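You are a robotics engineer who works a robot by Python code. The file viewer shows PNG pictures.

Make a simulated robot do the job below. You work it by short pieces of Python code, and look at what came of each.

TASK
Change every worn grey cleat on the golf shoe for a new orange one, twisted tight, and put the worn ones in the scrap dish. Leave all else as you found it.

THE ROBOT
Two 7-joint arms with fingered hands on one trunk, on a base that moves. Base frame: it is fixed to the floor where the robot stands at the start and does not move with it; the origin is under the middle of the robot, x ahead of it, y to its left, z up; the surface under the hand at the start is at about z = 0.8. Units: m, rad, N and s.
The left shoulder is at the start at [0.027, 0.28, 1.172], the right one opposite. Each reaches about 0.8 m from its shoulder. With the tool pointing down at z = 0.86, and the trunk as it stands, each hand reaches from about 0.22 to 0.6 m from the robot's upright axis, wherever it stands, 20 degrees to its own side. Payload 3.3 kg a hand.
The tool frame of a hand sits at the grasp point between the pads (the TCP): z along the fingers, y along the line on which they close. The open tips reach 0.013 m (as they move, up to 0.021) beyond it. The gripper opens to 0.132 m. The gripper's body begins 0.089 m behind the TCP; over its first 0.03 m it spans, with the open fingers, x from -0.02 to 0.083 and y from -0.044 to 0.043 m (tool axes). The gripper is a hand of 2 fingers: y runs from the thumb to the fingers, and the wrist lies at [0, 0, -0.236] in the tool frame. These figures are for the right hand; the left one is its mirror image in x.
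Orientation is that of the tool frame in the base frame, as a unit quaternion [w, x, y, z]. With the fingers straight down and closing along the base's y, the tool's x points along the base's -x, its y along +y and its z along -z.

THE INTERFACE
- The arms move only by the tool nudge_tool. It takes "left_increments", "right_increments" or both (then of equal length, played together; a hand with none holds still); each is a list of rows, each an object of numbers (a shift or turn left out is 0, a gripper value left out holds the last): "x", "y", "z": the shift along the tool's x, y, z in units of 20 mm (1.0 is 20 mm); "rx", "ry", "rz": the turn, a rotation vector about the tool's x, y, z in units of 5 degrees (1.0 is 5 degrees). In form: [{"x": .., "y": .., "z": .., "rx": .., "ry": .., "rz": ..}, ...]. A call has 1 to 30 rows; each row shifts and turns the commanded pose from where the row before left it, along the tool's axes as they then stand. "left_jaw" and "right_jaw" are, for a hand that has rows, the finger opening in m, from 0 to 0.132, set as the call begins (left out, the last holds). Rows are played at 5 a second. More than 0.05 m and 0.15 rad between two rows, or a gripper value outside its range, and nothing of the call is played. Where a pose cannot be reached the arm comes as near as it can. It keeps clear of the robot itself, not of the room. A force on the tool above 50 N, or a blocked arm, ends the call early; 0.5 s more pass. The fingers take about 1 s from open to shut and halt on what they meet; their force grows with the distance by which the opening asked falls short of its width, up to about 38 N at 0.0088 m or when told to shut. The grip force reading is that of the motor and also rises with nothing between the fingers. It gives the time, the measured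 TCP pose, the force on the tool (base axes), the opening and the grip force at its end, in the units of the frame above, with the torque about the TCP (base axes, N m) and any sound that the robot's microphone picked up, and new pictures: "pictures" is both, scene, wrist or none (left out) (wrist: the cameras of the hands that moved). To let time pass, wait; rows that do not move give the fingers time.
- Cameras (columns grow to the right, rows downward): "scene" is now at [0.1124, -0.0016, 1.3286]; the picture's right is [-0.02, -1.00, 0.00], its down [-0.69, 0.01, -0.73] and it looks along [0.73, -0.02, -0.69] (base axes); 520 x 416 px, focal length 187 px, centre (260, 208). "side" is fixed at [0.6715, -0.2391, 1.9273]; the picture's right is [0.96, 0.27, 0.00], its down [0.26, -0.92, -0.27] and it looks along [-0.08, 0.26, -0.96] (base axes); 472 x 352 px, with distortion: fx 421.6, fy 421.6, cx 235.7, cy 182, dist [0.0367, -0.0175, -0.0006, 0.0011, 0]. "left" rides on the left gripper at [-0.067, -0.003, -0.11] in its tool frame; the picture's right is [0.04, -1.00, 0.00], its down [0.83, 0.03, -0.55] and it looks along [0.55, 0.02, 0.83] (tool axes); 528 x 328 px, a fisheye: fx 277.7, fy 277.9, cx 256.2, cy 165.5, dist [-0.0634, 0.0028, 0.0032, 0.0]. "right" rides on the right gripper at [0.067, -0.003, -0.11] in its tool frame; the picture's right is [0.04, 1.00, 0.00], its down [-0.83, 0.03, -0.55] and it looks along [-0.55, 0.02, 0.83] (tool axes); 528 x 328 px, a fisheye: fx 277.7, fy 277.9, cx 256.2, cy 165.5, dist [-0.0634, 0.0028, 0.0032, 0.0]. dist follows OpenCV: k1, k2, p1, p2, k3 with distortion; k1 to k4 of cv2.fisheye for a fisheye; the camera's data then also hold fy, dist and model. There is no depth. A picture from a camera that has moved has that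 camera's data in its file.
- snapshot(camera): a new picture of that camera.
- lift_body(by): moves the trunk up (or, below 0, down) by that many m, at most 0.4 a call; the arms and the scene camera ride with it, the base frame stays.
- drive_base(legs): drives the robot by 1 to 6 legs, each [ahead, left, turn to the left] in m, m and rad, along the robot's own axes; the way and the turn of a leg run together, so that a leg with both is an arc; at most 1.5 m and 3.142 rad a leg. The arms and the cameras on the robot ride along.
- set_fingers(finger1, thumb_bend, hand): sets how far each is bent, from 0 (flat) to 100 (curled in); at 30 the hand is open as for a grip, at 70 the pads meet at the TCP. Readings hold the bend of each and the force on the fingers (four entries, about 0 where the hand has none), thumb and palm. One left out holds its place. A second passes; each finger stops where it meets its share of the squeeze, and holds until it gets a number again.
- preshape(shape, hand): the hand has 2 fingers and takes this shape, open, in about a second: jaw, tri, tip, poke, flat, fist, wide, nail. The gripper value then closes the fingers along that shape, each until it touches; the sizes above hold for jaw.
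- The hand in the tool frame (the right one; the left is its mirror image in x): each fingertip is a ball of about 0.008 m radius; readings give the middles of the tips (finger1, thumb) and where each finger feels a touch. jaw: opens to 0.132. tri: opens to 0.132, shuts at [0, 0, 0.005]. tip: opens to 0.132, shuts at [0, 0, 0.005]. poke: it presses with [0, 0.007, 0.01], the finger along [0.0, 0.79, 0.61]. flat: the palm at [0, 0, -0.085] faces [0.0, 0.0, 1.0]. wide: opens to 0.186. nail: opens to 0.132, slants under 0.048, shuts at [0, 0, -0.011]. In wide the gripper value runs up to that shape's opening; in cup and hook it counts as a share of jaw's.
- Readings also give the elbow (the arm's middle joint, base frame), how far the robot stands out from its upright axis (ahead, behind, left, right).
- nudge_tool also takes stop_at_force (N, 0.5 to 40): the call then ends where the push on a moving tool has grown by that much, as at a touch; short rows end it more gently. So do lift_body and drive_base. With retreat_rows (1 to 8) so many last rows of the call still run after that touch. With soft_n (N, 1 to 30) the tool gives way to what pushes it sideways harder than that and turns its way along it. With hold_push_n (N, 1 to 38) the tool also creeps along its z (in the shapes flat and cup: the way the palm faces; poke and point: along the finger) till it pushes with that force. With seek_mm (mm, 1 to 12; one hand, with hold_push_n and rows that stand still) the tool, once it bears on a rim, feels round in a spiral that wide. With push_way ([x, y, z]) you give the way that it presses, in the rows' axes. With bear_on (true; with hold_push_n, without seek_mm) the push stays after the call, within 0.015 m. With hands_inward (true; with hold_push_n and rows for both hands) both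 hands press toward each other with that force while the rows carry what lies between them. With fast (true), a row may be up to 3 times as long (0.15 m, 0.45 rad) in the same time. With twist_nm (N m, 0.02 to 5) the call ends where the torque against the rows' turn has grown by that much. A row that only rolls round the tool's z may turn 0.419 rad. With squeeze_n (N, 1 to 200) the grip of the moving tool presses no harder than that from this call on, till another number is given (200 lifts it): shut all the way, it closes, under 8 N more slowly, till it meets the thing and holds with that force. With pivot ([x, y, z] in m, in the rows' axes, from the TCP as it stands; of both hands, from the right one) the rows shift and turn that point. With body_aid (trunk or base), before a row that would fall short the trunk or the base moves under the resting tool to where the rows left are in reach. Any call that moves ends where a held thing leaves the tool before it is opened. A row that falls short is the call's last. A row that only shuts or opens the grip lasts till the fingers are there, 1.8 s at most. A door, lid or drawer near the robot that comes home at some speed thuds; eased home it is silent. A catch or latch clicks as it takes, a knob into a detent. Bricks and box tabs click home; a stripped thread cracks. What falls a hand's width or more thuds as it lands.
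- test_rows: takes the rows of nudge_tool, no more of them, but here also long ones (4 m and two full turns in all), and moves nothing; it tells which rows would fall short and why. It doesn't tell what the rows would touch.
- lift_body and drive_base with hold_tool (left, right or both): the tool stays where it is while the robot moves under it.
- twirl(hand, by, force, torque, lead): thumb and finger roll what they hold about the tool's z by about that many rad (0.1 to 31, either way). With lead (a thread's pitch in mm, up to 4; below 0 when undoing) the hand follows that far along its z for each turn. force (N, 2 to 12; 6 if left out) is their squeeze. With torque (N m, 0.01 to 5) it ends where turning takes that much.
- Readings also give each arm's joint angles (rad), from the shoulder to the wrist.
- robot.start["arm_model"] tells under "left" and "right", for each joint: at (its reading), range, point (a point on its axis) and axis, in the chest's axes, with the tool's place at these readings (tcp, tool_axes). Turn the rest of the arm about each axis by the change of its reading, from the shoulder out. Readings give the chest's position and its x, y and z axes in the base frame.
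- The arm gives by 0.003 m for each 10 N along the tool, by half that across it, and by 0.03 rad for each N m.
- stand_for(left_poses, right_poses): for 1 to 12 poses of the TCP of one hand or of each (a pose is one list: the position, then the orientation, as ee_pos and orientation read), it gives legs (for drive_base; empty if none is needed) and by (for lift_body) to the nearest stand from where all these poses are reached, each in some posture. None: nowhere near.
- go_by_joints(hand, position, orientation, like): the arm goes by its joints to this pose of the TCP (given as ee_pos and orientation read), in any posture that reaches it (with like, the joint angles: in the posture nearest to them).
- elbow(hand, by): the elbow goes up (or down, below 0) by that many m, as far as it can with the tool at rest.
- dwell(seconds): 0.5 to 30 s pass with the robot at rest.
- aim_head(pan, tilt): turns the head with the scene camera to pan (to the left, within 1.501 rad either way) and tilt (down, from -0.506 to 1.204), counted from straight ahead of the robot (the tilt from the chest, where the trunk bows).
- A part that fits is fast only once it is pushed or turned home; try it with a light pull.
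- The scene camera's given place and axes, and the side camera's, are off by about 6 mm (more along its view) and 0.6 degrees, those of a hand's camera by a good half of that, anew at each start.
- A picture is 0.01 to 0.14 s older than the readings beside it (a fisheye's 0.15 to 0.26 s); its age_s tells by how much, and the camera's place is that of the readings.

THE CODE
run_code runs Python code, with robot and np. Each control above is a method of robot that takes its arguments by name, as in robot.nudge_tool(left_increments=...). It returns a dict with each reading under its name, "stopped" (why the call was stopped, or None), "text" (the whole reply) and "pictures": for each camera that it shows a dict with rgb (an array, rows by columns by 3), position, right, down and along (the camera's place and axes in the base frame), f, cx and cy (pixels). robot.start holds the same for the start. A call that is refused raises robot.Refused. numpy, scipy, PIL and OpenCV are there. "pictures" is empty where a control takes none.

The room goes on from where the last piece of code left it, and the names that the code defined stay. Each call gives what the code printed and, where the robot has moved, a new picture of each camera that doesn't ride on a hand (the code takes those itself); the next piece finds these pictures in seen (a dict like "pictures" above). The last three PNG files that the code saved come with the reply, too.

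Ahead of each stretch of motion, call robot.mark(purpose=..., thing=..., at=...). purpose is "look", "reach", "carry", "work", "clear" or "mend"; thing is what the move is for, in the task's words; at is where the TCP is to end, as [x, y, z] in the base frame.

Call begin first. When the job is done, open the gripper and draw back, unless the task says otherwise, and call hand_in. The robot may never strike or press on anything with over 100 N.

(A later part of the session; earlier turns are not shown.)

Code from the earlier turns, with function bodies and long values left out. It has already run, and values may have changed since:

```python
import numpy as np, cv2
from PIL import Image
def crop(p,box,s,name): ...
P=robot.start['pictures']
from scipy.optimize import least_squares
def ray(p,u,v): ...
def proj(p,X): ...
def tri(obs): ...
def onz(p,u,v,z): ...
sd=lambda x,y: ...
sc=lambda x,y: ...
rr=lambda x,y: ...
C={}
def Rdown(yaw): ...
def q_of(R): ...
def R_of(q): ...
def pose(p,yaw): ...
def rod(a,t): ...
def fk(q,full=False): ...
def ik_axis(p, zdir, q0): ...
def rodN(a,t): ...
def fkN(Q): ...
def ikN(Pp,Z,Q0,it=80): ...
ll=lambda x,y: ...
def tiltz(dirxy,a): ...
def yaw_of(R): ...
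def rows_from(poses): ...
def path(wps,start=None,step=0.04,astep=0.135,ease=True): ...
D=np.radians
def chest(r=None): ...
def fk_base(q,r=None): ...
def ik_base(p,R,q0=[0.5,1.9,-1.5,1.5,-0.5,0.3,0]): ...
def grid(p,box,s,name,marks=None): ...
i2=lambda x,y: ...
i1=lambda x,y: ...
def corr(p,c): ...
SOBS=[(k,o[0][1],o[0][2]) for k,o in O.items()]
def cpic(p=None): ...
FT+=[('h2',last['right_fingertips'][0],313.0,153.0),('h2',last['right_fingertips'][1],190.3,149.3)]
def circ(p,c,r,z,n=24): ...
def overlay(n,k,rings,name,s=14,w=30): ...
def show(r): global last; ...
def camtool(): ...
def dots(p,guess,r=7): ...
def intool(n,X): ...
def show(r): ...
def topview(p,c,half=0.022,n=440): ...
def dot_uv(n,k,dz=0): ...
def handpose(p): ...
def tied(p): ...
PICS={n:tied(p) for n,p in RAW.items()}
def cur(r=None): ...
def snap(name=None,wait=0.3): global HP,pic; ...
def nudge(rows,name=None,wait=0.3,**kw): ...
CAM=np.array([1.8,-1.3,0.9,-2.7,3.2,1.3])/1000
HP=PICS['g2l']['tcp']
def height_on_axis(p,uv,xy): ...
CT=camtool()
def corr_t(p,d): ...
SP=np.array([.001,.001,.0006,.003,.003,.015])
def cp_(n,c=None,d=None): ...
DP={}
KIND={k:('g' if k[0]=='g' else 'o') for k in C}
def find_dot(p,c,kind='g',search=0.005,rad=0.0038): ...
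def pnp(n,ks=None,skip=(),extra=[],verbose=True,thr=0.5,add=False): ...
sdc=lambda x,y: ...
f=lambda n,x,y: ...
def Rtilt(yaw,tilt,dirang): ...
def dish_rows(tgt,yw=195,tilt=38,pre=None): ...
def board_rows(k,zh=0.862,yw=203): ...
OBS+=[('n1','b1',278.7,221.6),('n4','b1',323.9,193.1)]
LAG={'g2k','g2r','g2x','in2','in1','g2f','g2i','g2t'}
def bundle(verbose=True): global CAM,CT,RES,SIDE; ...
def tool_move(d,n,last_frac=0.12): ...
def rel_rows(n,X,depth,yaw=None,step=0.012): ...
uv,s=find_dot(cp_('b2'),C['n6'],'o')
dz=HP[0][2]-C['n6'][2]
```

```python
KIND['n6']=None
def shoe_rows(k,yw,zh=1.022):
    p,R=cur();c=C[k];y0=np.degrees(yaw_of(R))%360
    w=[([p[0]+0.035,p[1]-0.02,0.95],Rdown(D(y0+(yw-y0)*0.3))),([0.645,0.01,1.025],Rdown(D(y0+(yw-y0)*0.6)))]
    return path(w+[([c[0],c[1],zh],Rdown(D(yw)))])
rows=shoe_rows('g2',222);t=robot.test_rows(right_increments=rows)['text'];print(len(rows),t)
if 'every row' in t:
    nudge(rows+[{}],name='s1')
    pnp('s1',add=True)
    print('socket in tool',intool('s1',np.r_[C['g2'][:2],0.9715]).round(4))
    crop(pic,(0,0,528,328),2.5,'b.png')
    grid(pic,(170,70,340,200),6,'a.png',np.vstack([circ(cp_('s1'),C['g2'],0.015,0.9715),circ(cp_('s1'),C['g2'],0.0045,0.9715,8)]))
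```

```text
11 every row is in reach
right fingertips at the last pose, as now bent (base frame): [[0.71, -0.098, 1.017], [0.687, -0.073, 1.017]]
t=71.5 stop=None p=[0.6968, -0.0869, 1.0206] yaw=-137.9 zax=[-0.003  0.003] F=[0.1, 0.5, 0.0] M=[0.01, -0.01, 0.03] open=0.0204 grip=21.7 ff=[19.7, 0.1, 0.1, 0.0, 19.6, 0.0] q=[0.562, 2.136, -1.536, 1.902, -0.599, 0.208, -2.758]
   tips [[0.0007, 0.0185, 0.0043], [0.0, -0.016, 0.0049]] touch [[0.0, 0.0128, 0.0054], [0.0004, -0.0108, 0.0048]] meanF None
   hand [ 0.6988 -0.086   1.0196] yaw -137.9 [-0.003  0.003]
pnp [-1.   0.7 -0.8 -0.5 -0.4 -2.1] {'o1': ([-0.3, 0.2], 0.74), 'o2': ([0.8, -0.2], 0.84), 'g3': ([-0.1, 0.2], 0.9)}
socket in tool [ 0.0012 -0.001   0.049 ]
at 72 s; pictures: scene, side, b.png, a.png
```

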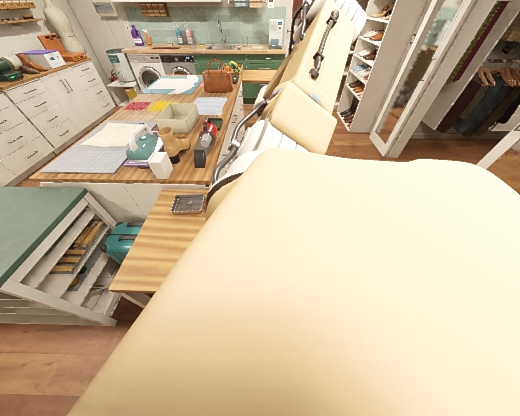

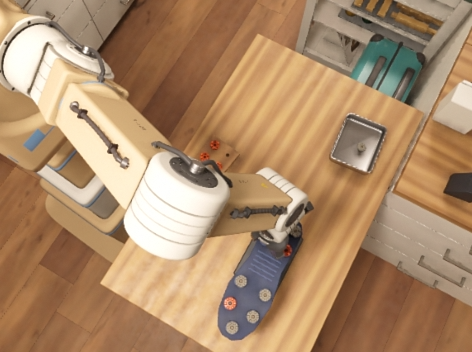

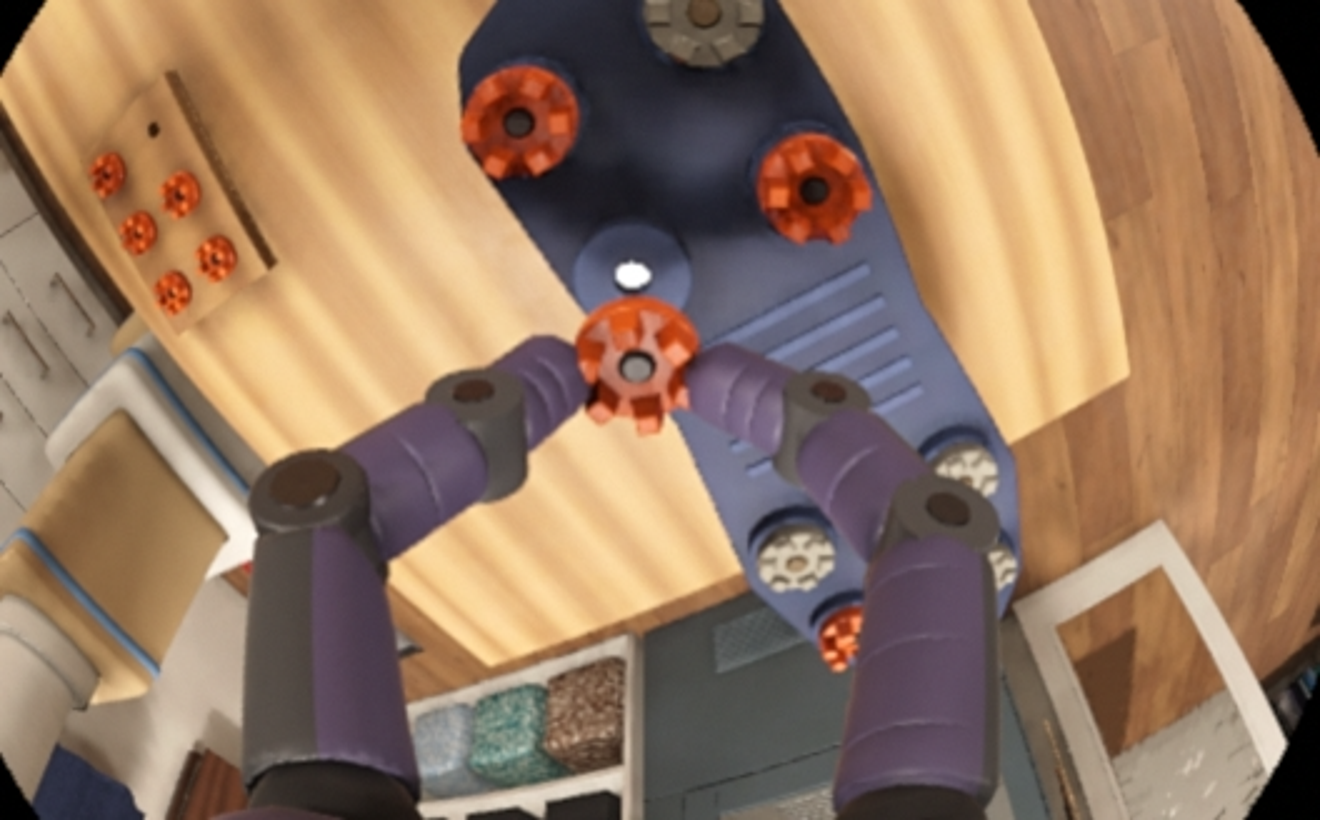

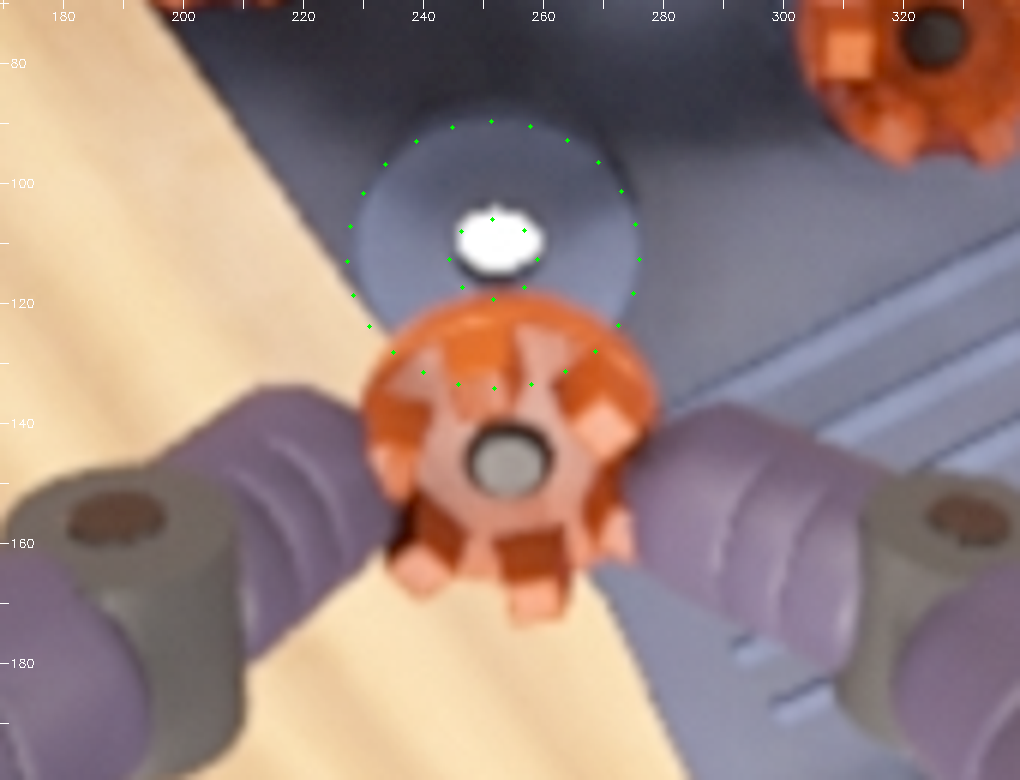

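```python
nudge([dict(x=0.04,y=-0.04,z=0.45),dict(x=0.035,y=-0.035,z=0.4)]+[dict(z=0.2)]*6,name='s2',stop_at_force=3)
pnp('s2');print('socket in tool',intool('s2',np.r_[C['g2'][:2],0.9715]).round(4))
grid(pic,(170,70,340,200),6,'a.png',np.vstack([circ(cp_('s2'),C['g2'],0.015,0.9715)]))
```

```text
t=73.7 stop=stopped in row 7 (right hand): the force on the tool changed by as much as was asked; the commanded pose now lies on the row's line, as far along as the tool got p=[0.6988, -0.0836, 0.9907] yaw=-138.1 zax=[-0.003  0.003] F=[-0.3, 0.2, 0.7] M=[0.0, 0.03, 0.01] open=0.0206 grip=21.7 ff=[20.1, 0.0, 0.0, 0.0, 20.4, 0.1] q=[0.562, 2.046, -1.593, 1.855, -0.543, 0.161, -2.749]
   tips [[0.0007, 0.0185, 0.0043], [0.0, -0.016, 0.0049]] touch [[-0.0004, 0.0136, 0.0049], [-0.0005, -0.0106, 0.0052]] meanF None
   hand [ 0.6988 -0.083   0.9911] yaw -138.0 [-0.003  0.002]
pnp [-0.1  0.9  0.4  1.   1.6 -4.8] {'o1': ([-0.0, 0.2], 0.85), 'g1': ([-0.1, 0.2], 0.97), 'o2': ([0.5, -0.4], 0.9), 'g3': ([-0.0, -0.3], 0.92), 'g4': ([-0.0, 0.0], 0.92), 'g5': ([-0.2, 0.0], 0.89)}
socket in tool [-0.0019  0.0009  0.0192]
at 74 s; pictures: scene, side, a.png
```

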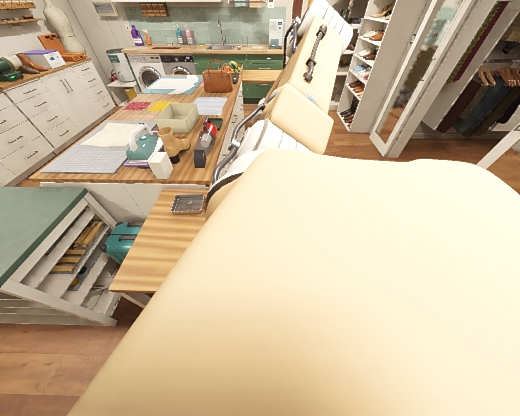

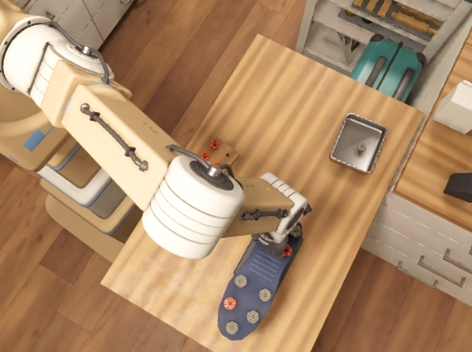

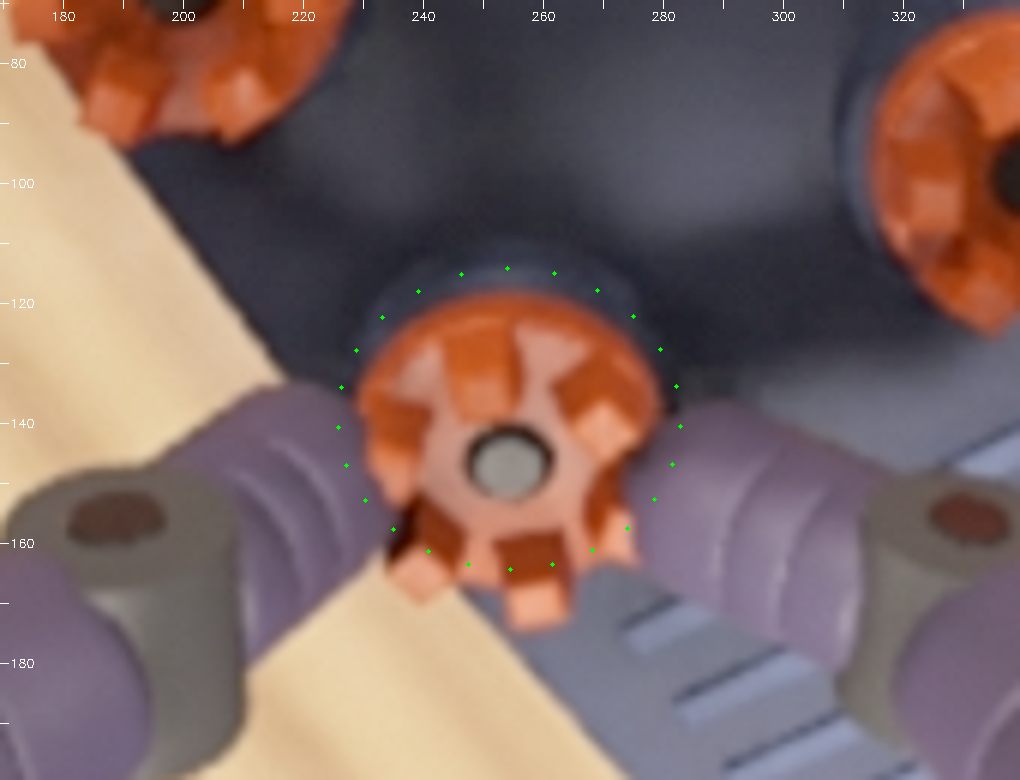

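```python
robot.mark(purpose='work',thing='new orange cleat: screw it in',at=[0.6985,-0.0856,0.985])
nudge([dict(x=-0.08),{}]+[dict(rz=3)]*10+[{}],name='s3',hold_push_n=3,twist_nm=0.2,pivot=[0,0.001,0])
pnp('s3');print('socket in tool',intool('s3',np.r_[C['g2'][:2],0.9715]).round(4))
grid(pic,(170,70,340,200),6,'a.png',np.vstack([circ(cp_('s3'),C['g2'],0.015,0.9715)]))
```

```text
t=76.7 stop=None p=[0.6984, -0.0838, 0.9869] yaw=71.6 zax=[0.003 0.007] F=[2.0, 3.3, 2.9] M=[0.03, -0.04, -0.01] open=0.0195 grip=21.9 ff=[20.4, 0.0, 0.1, 0.0, 21.9, 0.1] q=[0.874, 2.047, -1.719, 1.826, -0.738, 0.117, -0.209]
   tips [[0.0007, 0.0185, 0.0043], [0.0, -0.016, 0.0049]] touch [[0.0004, 0.0131, 0.005], [-0.0001, -0.0107, 0.0049]] meanF None
   hand [ 0.7001 -0.0855  0.9863] yaw 71.5 [-0.002  0.003]
pnp [ 0.5  1.2 -0.   0.4 -0.9  1.8] {'g1': ([0.9, 0.4], 0.94), 'o2': ([-0.3, -0.5], 0.76), 'n5': ([-0.2, 0.1], 0.52)}
socket in tool [0.0002 0.0003 0.0148]
at 77 s; pictures: scene, side, a.png
```

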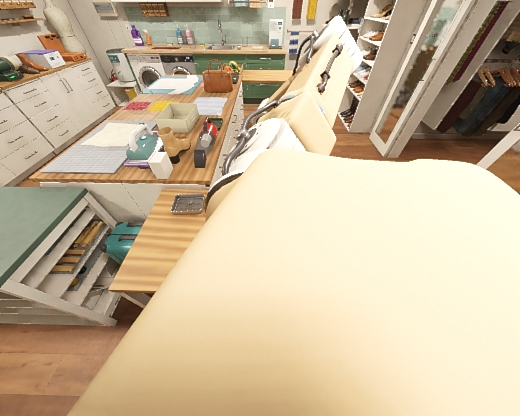

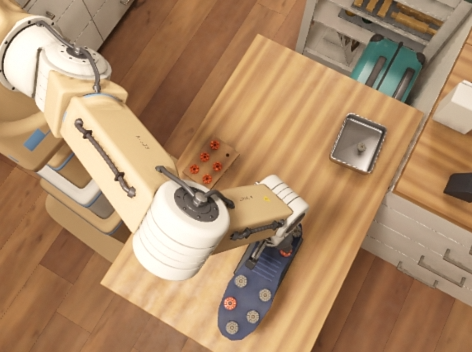

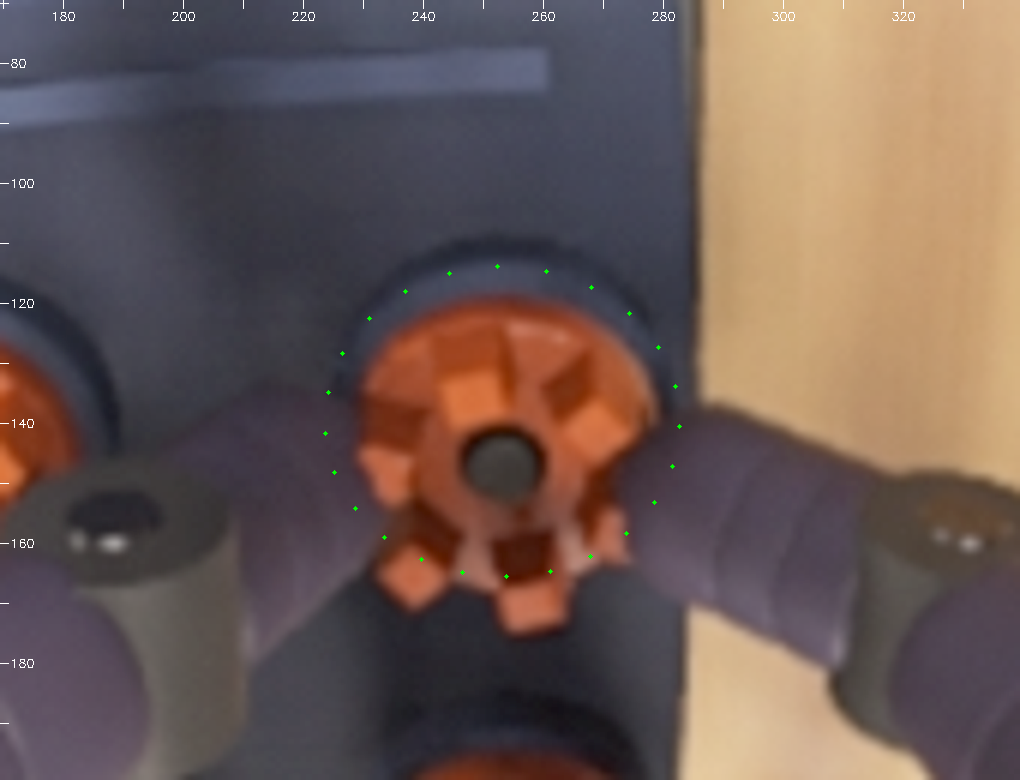

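```python
def relieve(gain=0.0004):
    p,R=cur();F=np.array(last.get('right_mean force') or last['right_force']);f=R.inv().apply([F[0],F[1],0])
    return dict(x=float(f[0]*gain/0.02),y=float(f[1]*gain/0.02))
r0=relieve();print(r0)
nudge([dict(rz=1,**r0)]+[dict(rz=2)]*15,name='s4',hold_push_n=3,twist_nm=0.15,pivot=[0,0.0005,0])
pnp('s4');print('socket in tool',intool('s4',np.r_[C['g2'][:2],0.9715]).round(4))
grid(pic,(170,70,340,200),6,'a.png',np.vstack([circ(cp_('s4'),C['g2'],0.015,0.9715)]))
```

```text
{'x': -0.07527431507261839, 'y': -0.01702238133798049}
t=80.3 stop=stopped in row 15 (right hand): the torque grew by the amount asked; the commanded pose is now the measured one p=[0.6984, -0.0864, 0.9858] yaw=-59.7 zax=[-0.001 -0.002] F=[1.0, 0.1, 0.0] M=[-0.01, 0.05, 0.28] open=0.0195 grip=22.4 ff=[21.7, 0.0, 0.0, 0.1, 21.6, 0.0] q=[1.138, 2.066, -1.803, 1.81, -0.927, 0.058, 2.018]
   tips [[0.0007, 0.0185, 0.0043], [0.0, -0.016, 0.0049]] touch [[-0.0003, 0.0129, 0.0053], [0.0018, -0.0109, 0.0049]] meanF None
   hand [ 0.698  -0.0852  0.9859] yaw -60.0 [-0.001 -0.005]
pnp [-0.7 -0.   0.3 -0.2  0.9  3.4] {'o1': ([-0.2, 0.3], 0.85), 'g1': ([0.2, 0.2], 0.94), 'o2': ([0.1, -1.7], 0.62), 'g4': ([-0.0, -0.0], 0.93), 'g5': ([-0.0, -0.0], 0.84)}
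socket in tool [0.0001 0.0003 0.0142]
at 80 s; pictures: scene, side, a.png
```

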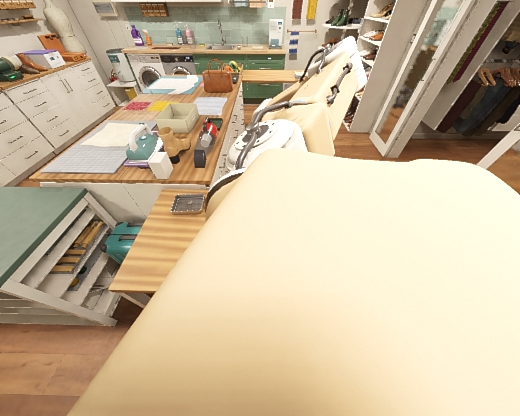

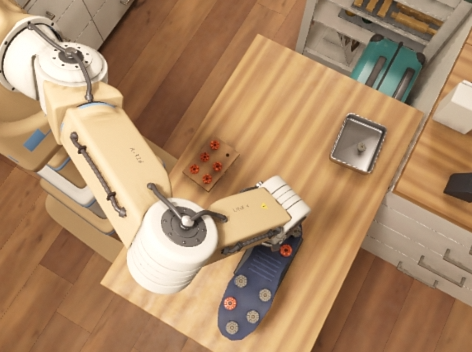

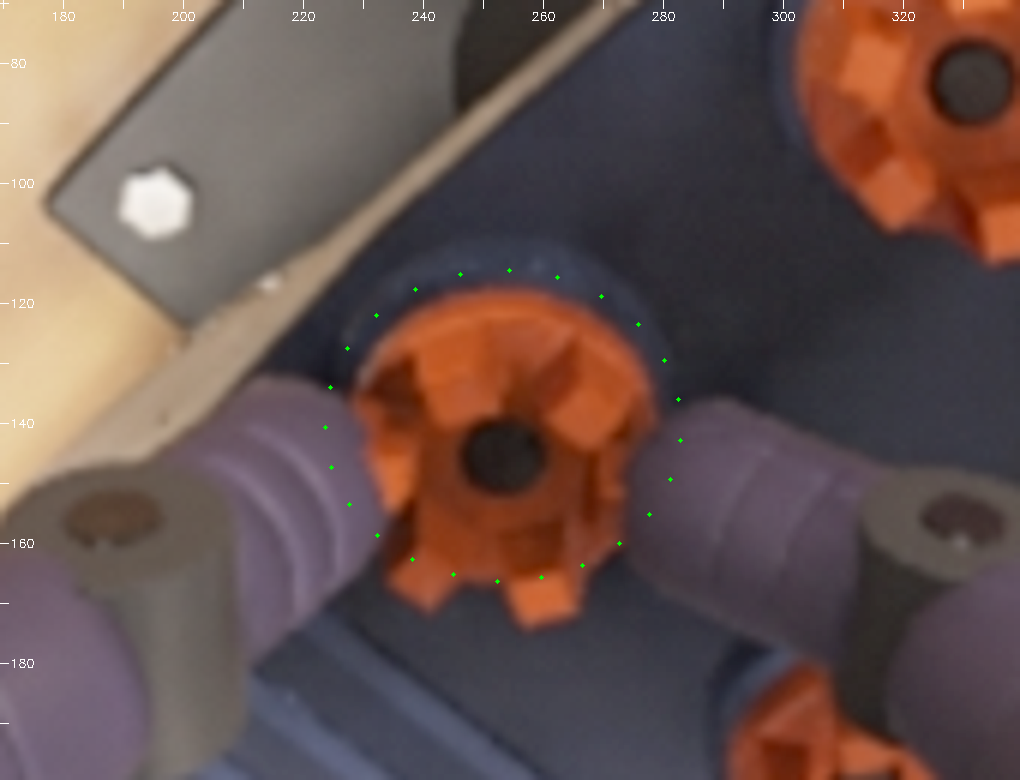

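```python
nudge([{},{}]+[dict(rz=0.5)]*5+[{}],name='s5',right_jaw=0.0,squeeze_n=200,hold_push_n=5,twist_nm=0.2,pivot=[0,0.0005,0])
pnp('s5')
def lugview(n,k,dz=0.0062,half=0.018,N=400):
    return topview(cp_(n),np.r_[C[k][:2],C[k][2]+dz],half=half,n=N)
Image.fromarray(np.hstack([lugview(n,'g2') for n in ('s4','s5')])).save('b.png')
grid(pic,(170,70,340,200),6,'a.png',np.vstack([circ(cp_('s5'),C['g2'],0.015,0.9715)]))
```

```text
t=82.4 stop=None p=[0.6966, -0.0881, 0.9847] yaw=-71.6 zax=[ 0.003 -0.007] F=[1.6, -5.9, 5.0] M=[-0.03, -0.01, 0.32] open=0.0206 grip=38.0 ff=[33.2, 0.1, 0.1, 0.0, 39.6, 0.1] q=[1.162, 2.068, -1.815, 1.805, -0.939, 0.049, 2.215]
   tips [[-0.0004, 0.0165, 0.0039], [0.0001, -0.0147, 0.0045]] touch [[0.0016, 0.0124, 0.0036], [0.0006, -0.0107, 0.0038]] meanF None
   hand [ 0.6989 -0.0885  0.985 ] yaw -71.6 [ 0.001 -0.004]
pnp [  0.6  -0.4  -0.4   0.1  -1.5 -23.9] {'o1': ([-0.2, -0.2], 0.85), 'g1': ([0.2, 0.0], 0.92), 'g3': ([0.1, 0.1], 0.93), 'g4': ([0.1, 0.1], 0.92), 'g5': ([-0.2, 0.2], 0.79)}
at 82 s; pictures: scene, side, b.png, a.png
```

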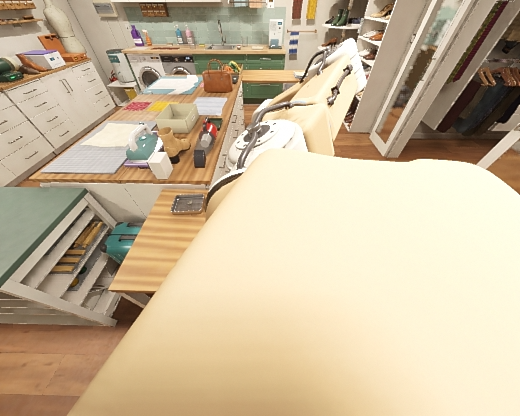

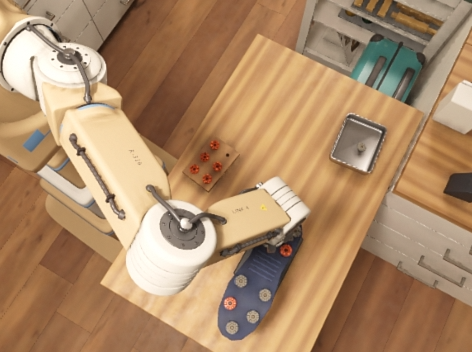

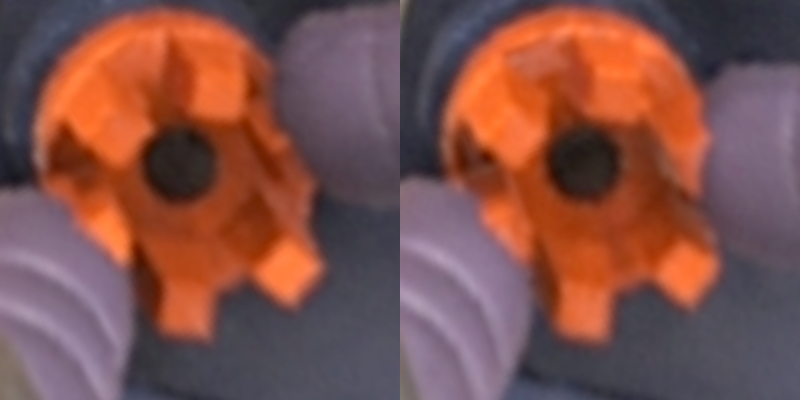

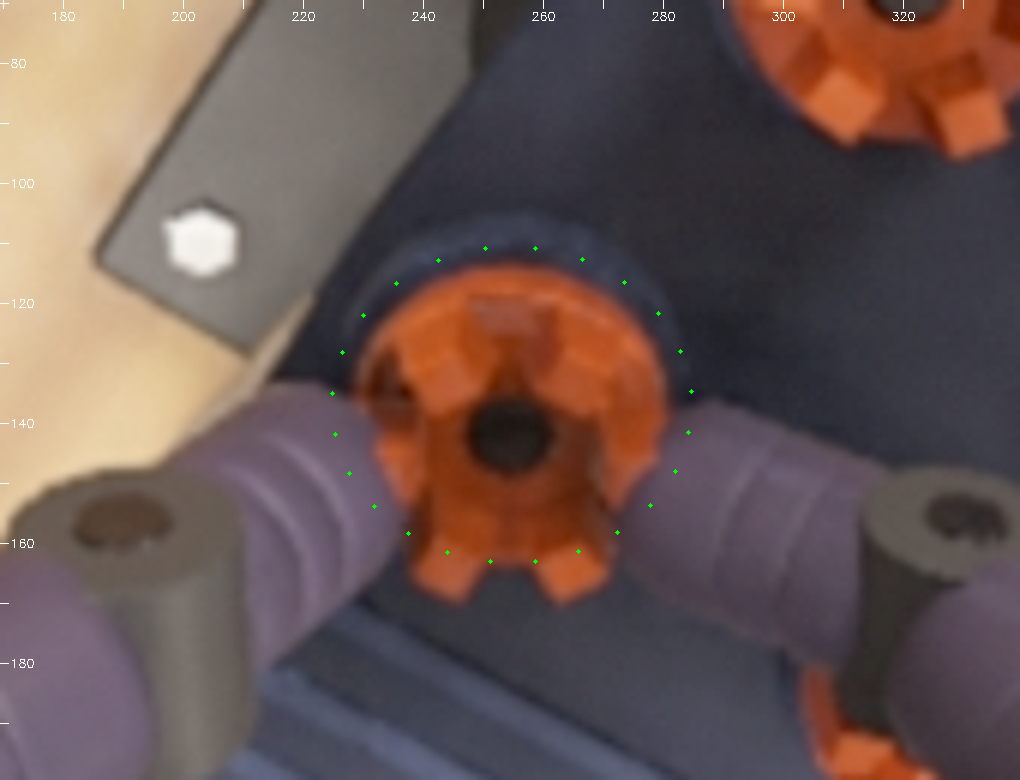

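```python
print([k for k in last if not k.startswith('left')])
uv,s=find_dot(cp_('s5'),C['g2'],'o');print(np.round(height_on_axis(cp_('s5'),uv,C['g2'][:2]),4))
uv,s=find_dot(cp_('s4'),C['g2'],'o');print(np.round(height_on_axis(cp_('s4'),uv,C['g2'][:2]),4))
KIND['g2']='o'
shoe=['g1','g2','g3','g4','g5','g6','o1','o2','o3']
for k in ['g1','g3','g4','g5','g6']:
    print(k,[(j,round(float(np.linalg.norm(C[j][:2]-C[k][:2])),3),round(float(np.degrees(np.arctan2(*(C[j][:2]-C[k][:2])[::-1]))))) for j in shoe if j!=k and np.linalg.norm(C[j][:2]-C[k][:2])<0.065])
for yw in (-72,-100,-104):
    p,R=cur();rows=path([(p+[0,0,0.02],R),([C['g1'][0],C['g1'][1],1.005],Rdown(D(yw))),([C['g1'][0],C['g1'][1],0.981],Rdown(D(yw)))],step=0.02)
    print(yw,robot.test_rows(right_increments=rows+[dict(rz=-4)]*15)['text'][:200])
```

```text
['stopped', 'text', 'time_s', 'right_ee_pos', 'right_orientation', 'right_force', 'right_moment', 'right_opening', 'right_grip_force', 'right_shape', 'right_bend', 'right_finger forces', 'right_fingertips', 'right_touch', 'right_joint angles', 'right_elbow', "right joints allow a turn about the tool's z of", 'trunk travel left (down, up)', 'robot x, y, heading', 'stands out', 'chest position', 'chest axes', 'head pan, tilt', 'pictures']
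[0.9756 0.    ]
[9.755e-01 3.000e-04]
g1 [('o1', 0.048, 166), ('o2', 0.049, -102)]
g3 [('g4', 0.06, -13), ('o3', 0.052, -101)]
g4 [('g3', 0.06, 167), ('g5', 0.052, -105)]
g5 [('g4', 0.052, 75), ('g6', 0.05, -138), ('o3', 0.056, 166)]
g6 [('g5', 0.05, 42), ('o3', 0.05, 111)]
-72 every row is in reach
right fingertips at the last pose, as now bent (base frame): [[0.769, -0.059, 0.976], [0.746, -0.037, 0.976]]
-100 every row is in reach
right fingertips at the last pose, as now bent (base frame): [[0.762, -0.064, 0.976], [0.752, -0.033, 0.976]]
-104 every row is in reach
right fingertips at the last pose, as now bent (base frame): [[0.761, -0.064, 0.976], [0.753, -0.033, 0.976]]
at 82 s; pictures: scene, side
```

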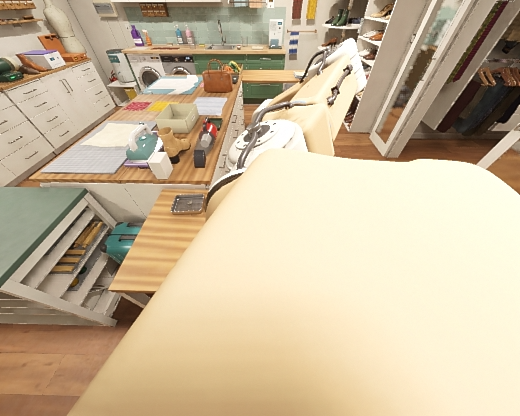

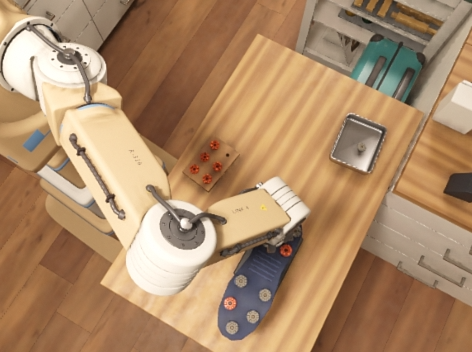

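```python
_show2=show
def show(r):
    _show2(r)
    for k in r:
        if 'sound' in k or 'heard' in k: print('   SOUND',k,r[k])
def hop(k,yw,zh=0.989,lift=1.008):
    p,R=cur();F=np.array(last['right_force']);p=p-np.array([F[0]*0.0004,F[1]*0.0004,F[2]*0.0003]);c=C[k]
    y0=np.degrees(yaw_of(R));y0=y0 if y0<90 else y0-360
    a=np.r_[p[:2]+(c[:2]-p[:2])*0.06,lift-0.006];m=np.r_[(p[:2]+c[:2])/2,lift+0.002];b=np.r_[c[:2]-(c[:2]-p[:2])*0.06,lift-0.004]
    return path([(a,Rdown(D(y0))),(m,Rdown(D((y0+yw)/2))),(b,Rdown(D(yw))),(np.r_[c[:2],zh],Rdown(D(yw)))],start=(p,R),step=0.022)
def see(n,k,kind=None,dz=0):
    pnp(n,skip=[k],verbose=False)
    p=cp_(n);uv,s=find_dot(p,C[k]+[0,0,dz],kind or KIND[k]);depth=intool(n,C[k]+[0,0,dz])[2]
    a=onz(CT,*uv,depth);print('see',k,uv.round(1),'score %.2f'%s,'dot in tool',a.round(4),'by pnp',intool(n,C[k]+[0,0,dz]).round(4),'DP',(DP[n]*1000).round(1))
    return a
robot.mark(purpose='clear',thing='new orange cleat, tight in the shoe',at=[0.702,-0.083,1.002])
rows=hop('g1',-75)
nudge([{},{}],right_jaw=0.036)
robot.mark(purpose='reach',thing='second worn grey cleat',at=[0.7572,-0.0496,0.981])
nudge(rows+[{}],name='g1a')
a=see('g1a','g1')
crop(pic,(0,0,528,328),2.5,'b.png')
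```

```text
t=84.4 stop=None p=[0.6977, -0.0887, 0.9867] yaw=-71.3 zax=[-0.    -0.007] F=[-0.1, -0.6, 1.2] M=[-0.01, -0.01, -0.01] open=0.0373 grip=0.1 ff=[0.1, 0.0, 0.1, 0.0, 0.1, 0.1] q=[1.157, 2.072, -1.813, 1.803, -0.937, 0.054, 2.204]
   tips [[-0.0003, 0.0254, 0.0045], [-0.0003, -0.025, 0.0043]] touch None meanF [0.17, -0.05, 0.02]
   hand [ 0.6993 -0.0892  0.9872] yaw -71.2 [-0.002 -0.006]
t=85.9 stop=None p=[0.7582, -0.0502, 0.9889] yaw=-75.9 zax=[-0.     0.003] F=[-0.1, -0.1, 0.5] M=[-0.03, 0.0, -0.02] open=0.0355 grip=0.0 ff=[0.1, 0.0, 0.0, 0.1, 0.1, 0.0] q=[1.108, 1.874, -1.676, 1.517, -1.021, 0.164, 2.239]
   tips [[-0.0003, 0.0254, 0.0045], [0.0004, -0.0264, 0.0051]] touch None meanF None
   hand [ 0.7588 -0.0505  0.9893] yaw -75.9 [0.    0.002]
see g1 [254.6 138.9] score 0.96 dot in tool [0.0004 0.001  0.0167] by pnp [-0.0001  0.0012  0.0167] DP [ 1.2 -2.6 -3.4  0.9 -0.8 -6.7]
at 86 s; pictures: scene, side, b.png
```

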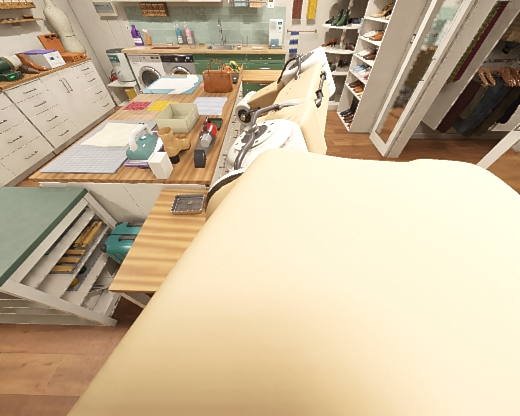

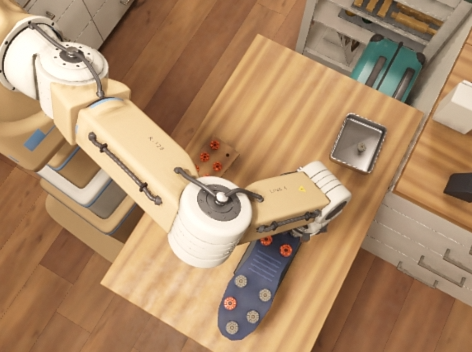

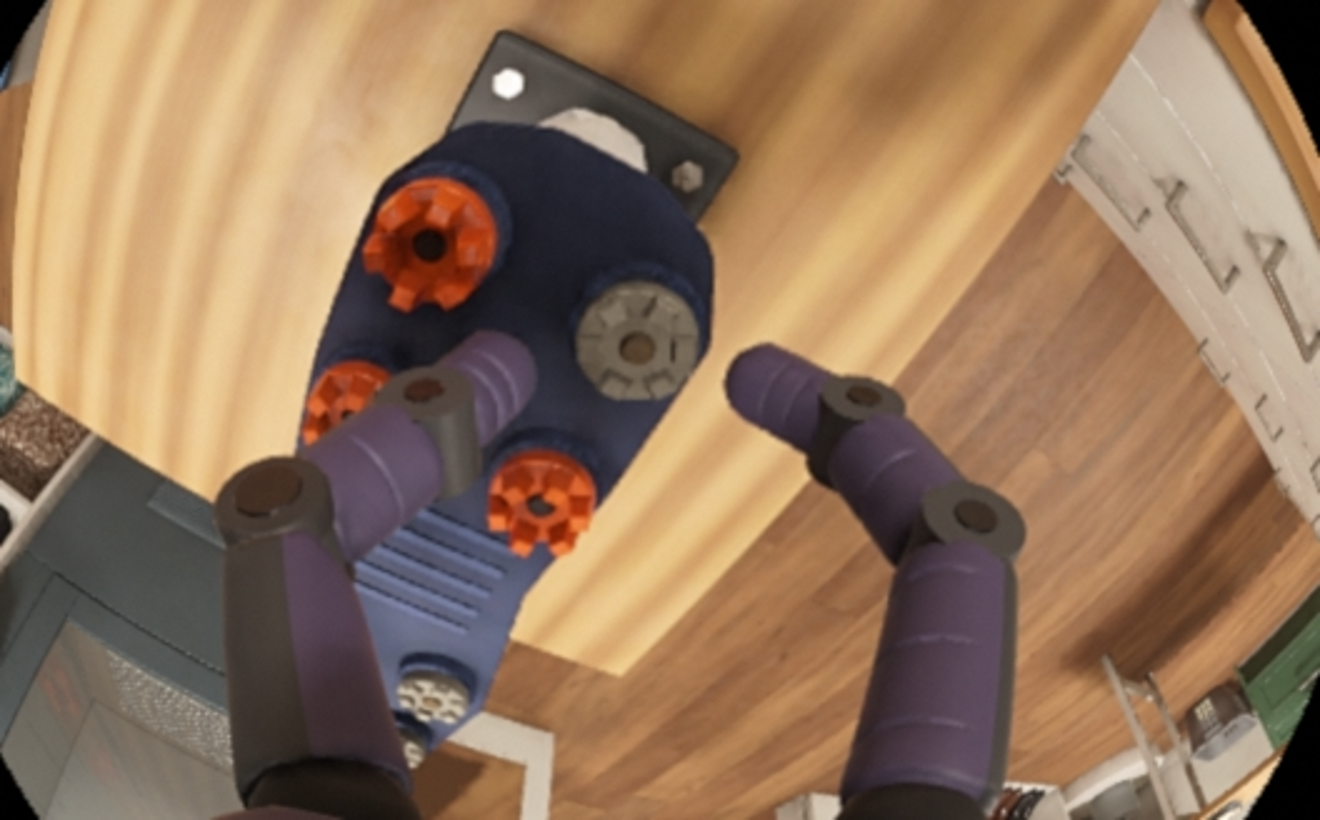

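```python
def goto_rel(X,yaw=None,step=0.005):
    p,R=cur();return path([(np.array(X),Rdown(yaw_of(R) if yaw is None else yaw))],step=step)
nudge(goto_rel(np.r_[C['g1'][:2],0.9813])+[{},{}],name='g1b')
a=see('g1b','g1')
grid(pic,(170,90,340,220),6,'a.png',proj(CT,[[0,0,0.0056]]+last['right_fingertips']))
```

```text
t=87.0 stop=None p=[0.7561, -0.049, 0.9816] yaw=-75.9 zax=[-0.002  0.001] F=[-0.2, 0.6, 0.0] M=[-0.03, 0.0, 0.02] open=0.0355 grip=0.0 ff=[0.0, 0.0, 0.0, 0.0, 0.0, 0.0] q=[1.107, 1.862, -1.705, 1.515, -0.99, 0.159, 2.25]
   tips [[-0.0003, 0.0254, 0.0045], [0.0004, -0.0264, 0.0051]] touch None meanF [0.02, -0.17, 0.07]
   hand [ 0.7569 -0.0486  0.9814] yaw -75.9 [-0.001 -0.   ]
see g1 [253.5 151.1] score 0.97 dot in tool [-0.0001  0.0005  0.0054] by pnp [-0.0006  0.0008  0.0054] DP [-0.5 -0.8  0.   0.4  0.9 -8.1]
at 87 s; pictures: scene, side, a.png
```

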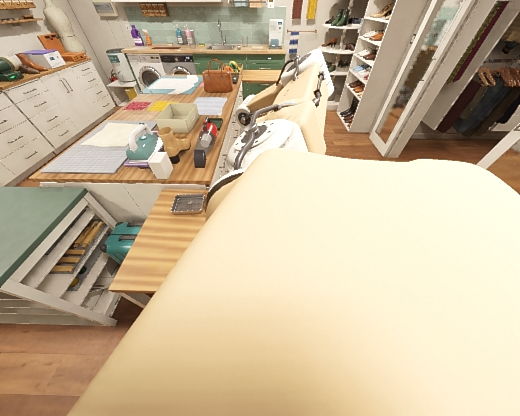

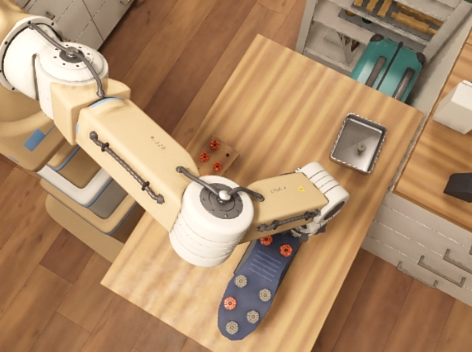

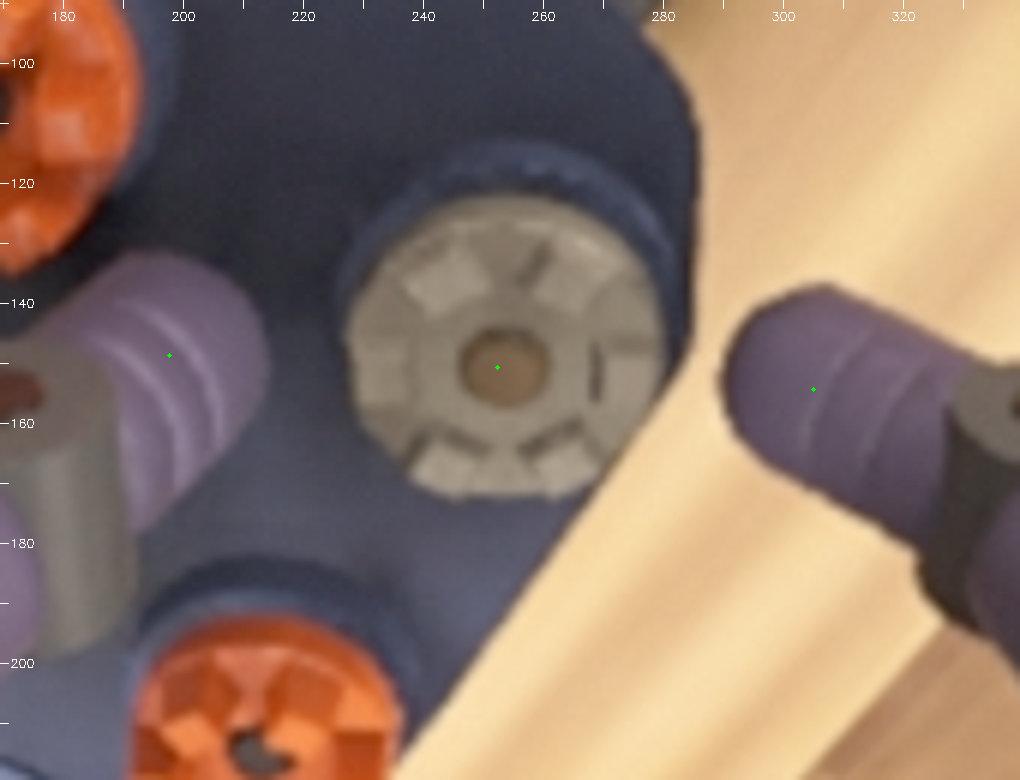

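```python
nudge([dict(y=0.025)]+[{}]*5,name='g1c',right_jaw=0.0,squeeze_n=200)
if last['right_grip_force']>30:
    robot.mark(purpose='work',thing='second worn grey cleat: twist it loose',at=[0.7572,-0.0496,0.982])
    nudge([{},dict(rz=-0.6),dict(rz=-1),dict(rz=-1),dict(rz=-1.4),dict(rz=-2),{}],name='g1d',hold_push_n=5)
    pnp('g1d',skip=['g1'])
    Image.fromarray(np.hstack([lugview(n,'g1',0.001) for n in ('g1b','g1d')])).save('b.png')
grid(pic,(170,90,340,220),6,'a.png',proj(CT,[[0,0,0.0056]]+last['right_fingertips']))
```

```text
t=89.2 stop=None p=[0.7552, -0.0499, 0.9797] yaw=-75.9 zax=[-0.001 -0.002] F=[-0.8, -2.3, 0.4] M=[0.01, 0.03, -0.04] open=0.0215 grip=37.9 ff=[33.4, 0.0, 0.0, 0.1, 36.0, 0.1] q=[1.105, 1.861, -1.709, 1.515, -0.99, 0.159, 2.251]
   tips [[0.0008, 0.0191, 0.0037], [-0.0008, -0.0163, 0.0043]] touch [[0.0008, 0.0151, 0.0041], [0.0006, -0.0114, 0.0037]] meanF [-1.7, -2.37, -0.08]
   hand [ 0.7566 -0.05    0.9805] yaw -75.9 [-0.002 -0.002]
t=90.9 stop=None p=[0.759, -0.0533, 0.9799] yaw=-46.9 zax=[ 0.014 -0.002] F=[6.9, -11.1, 4.6] M=[0.05, -0.34, -0.19] open=0.0218 grip=38.4 ff=[34.6, 0.1, 0.1, 0.0, 32.6, 0.0] q=[1.012, 1.866, -1.667, 1.529, -0.929, 0.166, 1.768]
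   tips [[0.0005, 0.0179, 0.0043], [0.0004, -0.0147, 0.0031]] touch [[0.0019, 0.0159, 0.0095], [0.0024, -0.0105, 0.0026]] meanF None
   hand [ 0.7612 -0.0541  0.9796] yaw -47.0 [0.015 0.   ]
pnp [ 2.8 -0.2 -0.  -0.7 -0.5 -2.8] {'o1': ([0.1, 0.0], 0.88), 'g2': ([-1.6, -4.4], 0.71), 'g3': ([2.5, -0.4], 0.7), 'g4': ([2.3, 0.8], 0.67), 'g5': ([-0.3, -0.0], 0.63)}
at 91 s; pictures: scene, side, b.png, a.png
```

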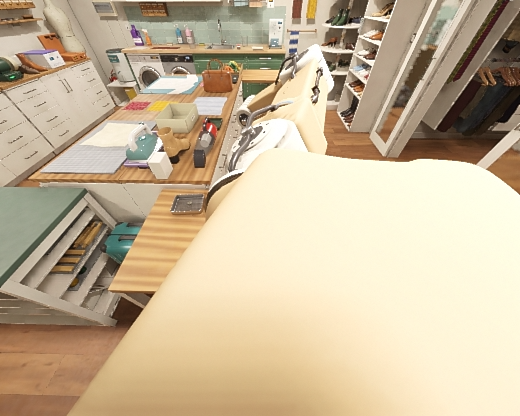

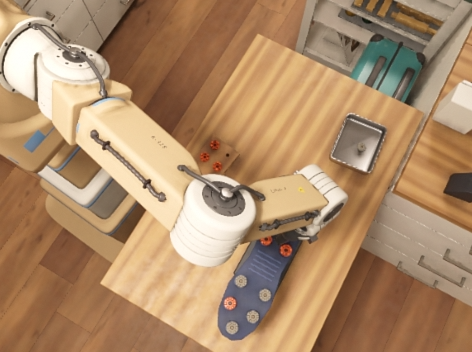

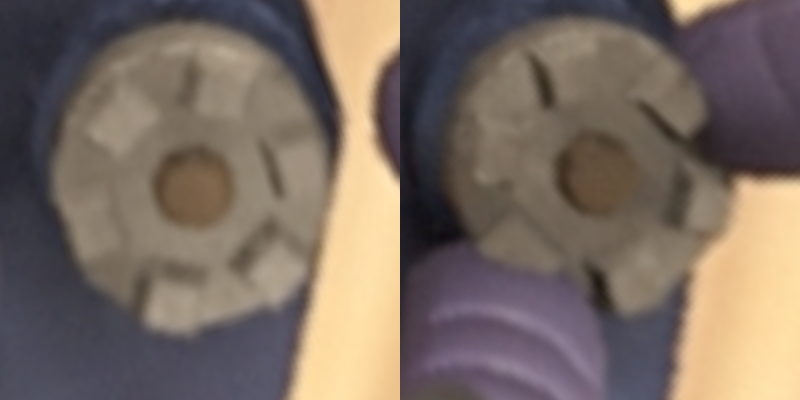

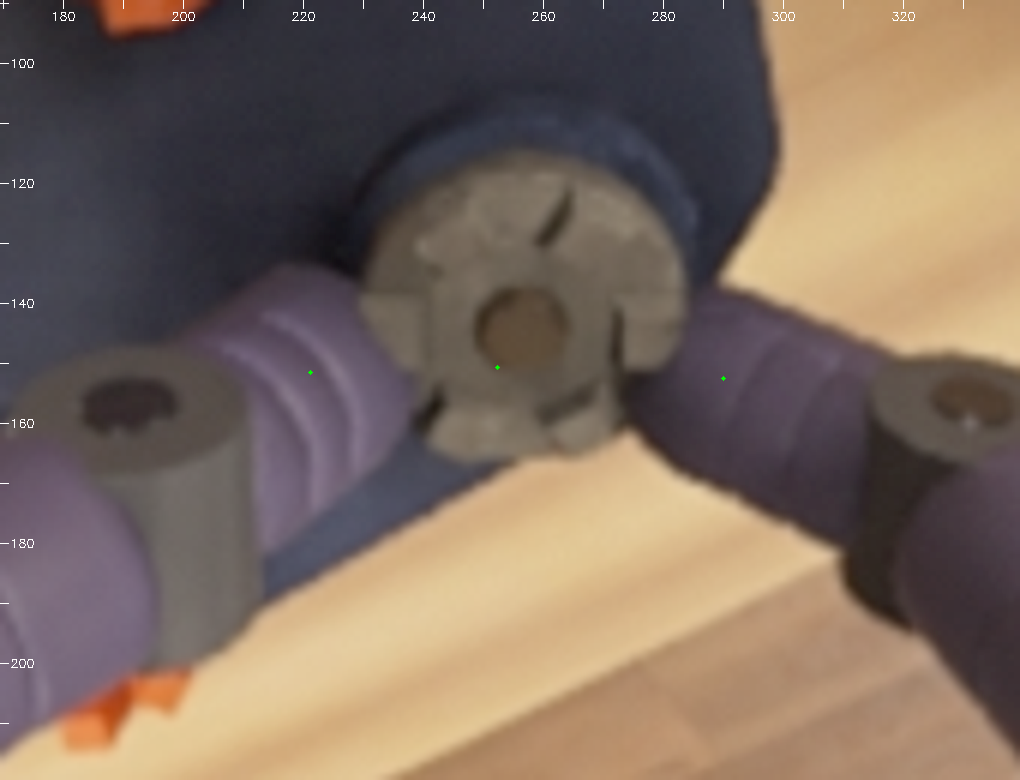

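```python
robot.mark(purpose='mend',thing='second worn grey cleat: re-centre the grip',at=[0.7572,-0.0496,0.982])
nudge([{},dict(z=-0.17),{},{}],name='g1e',right_jaw=0.033)
a=see('g1e','g1',dz=0.0005)
grid(pic,(170,90,340,220),6,'a.png',proj(CT,[[0,0,0.0056]]+last['right_fingertips']))
```

```text
t=92.5 stop=None p=[0.7558, -0.0492, 0.983] yaw=-45.9 zax=[0.004 0.   ] F=[-0.4, 0.4, 0.0] M=[-0.04, -0.03, -0.01] open=0.0327 grip=0.0 ff=[0.0, 0.1, 0.0, 0.1, 0.0, 0.0] q=[1.007, 1.864, -1.653, 1.532, -0.942, 0.173, 1.756]
   tips [[0.0003, 0.0235, 0.0051], [-0.0004, -0.0239, 0.0046]] touch None meanF [-0.08, 0.15, 0.1]
   hand [ 0.7562 -0.0485  0.9815] yaw -45.9 [0.004 0.001]
see g1 [254.4 153.8] score 0.96 dot in tool [-0.0013  0.001   0.0049] by pnp [-0.0017  0.0011  0.0049] DP [ 0.2 -1.1  0.2  0.  -1.  -2.5]
at 93 s; pictures: scene, side, a.png
```

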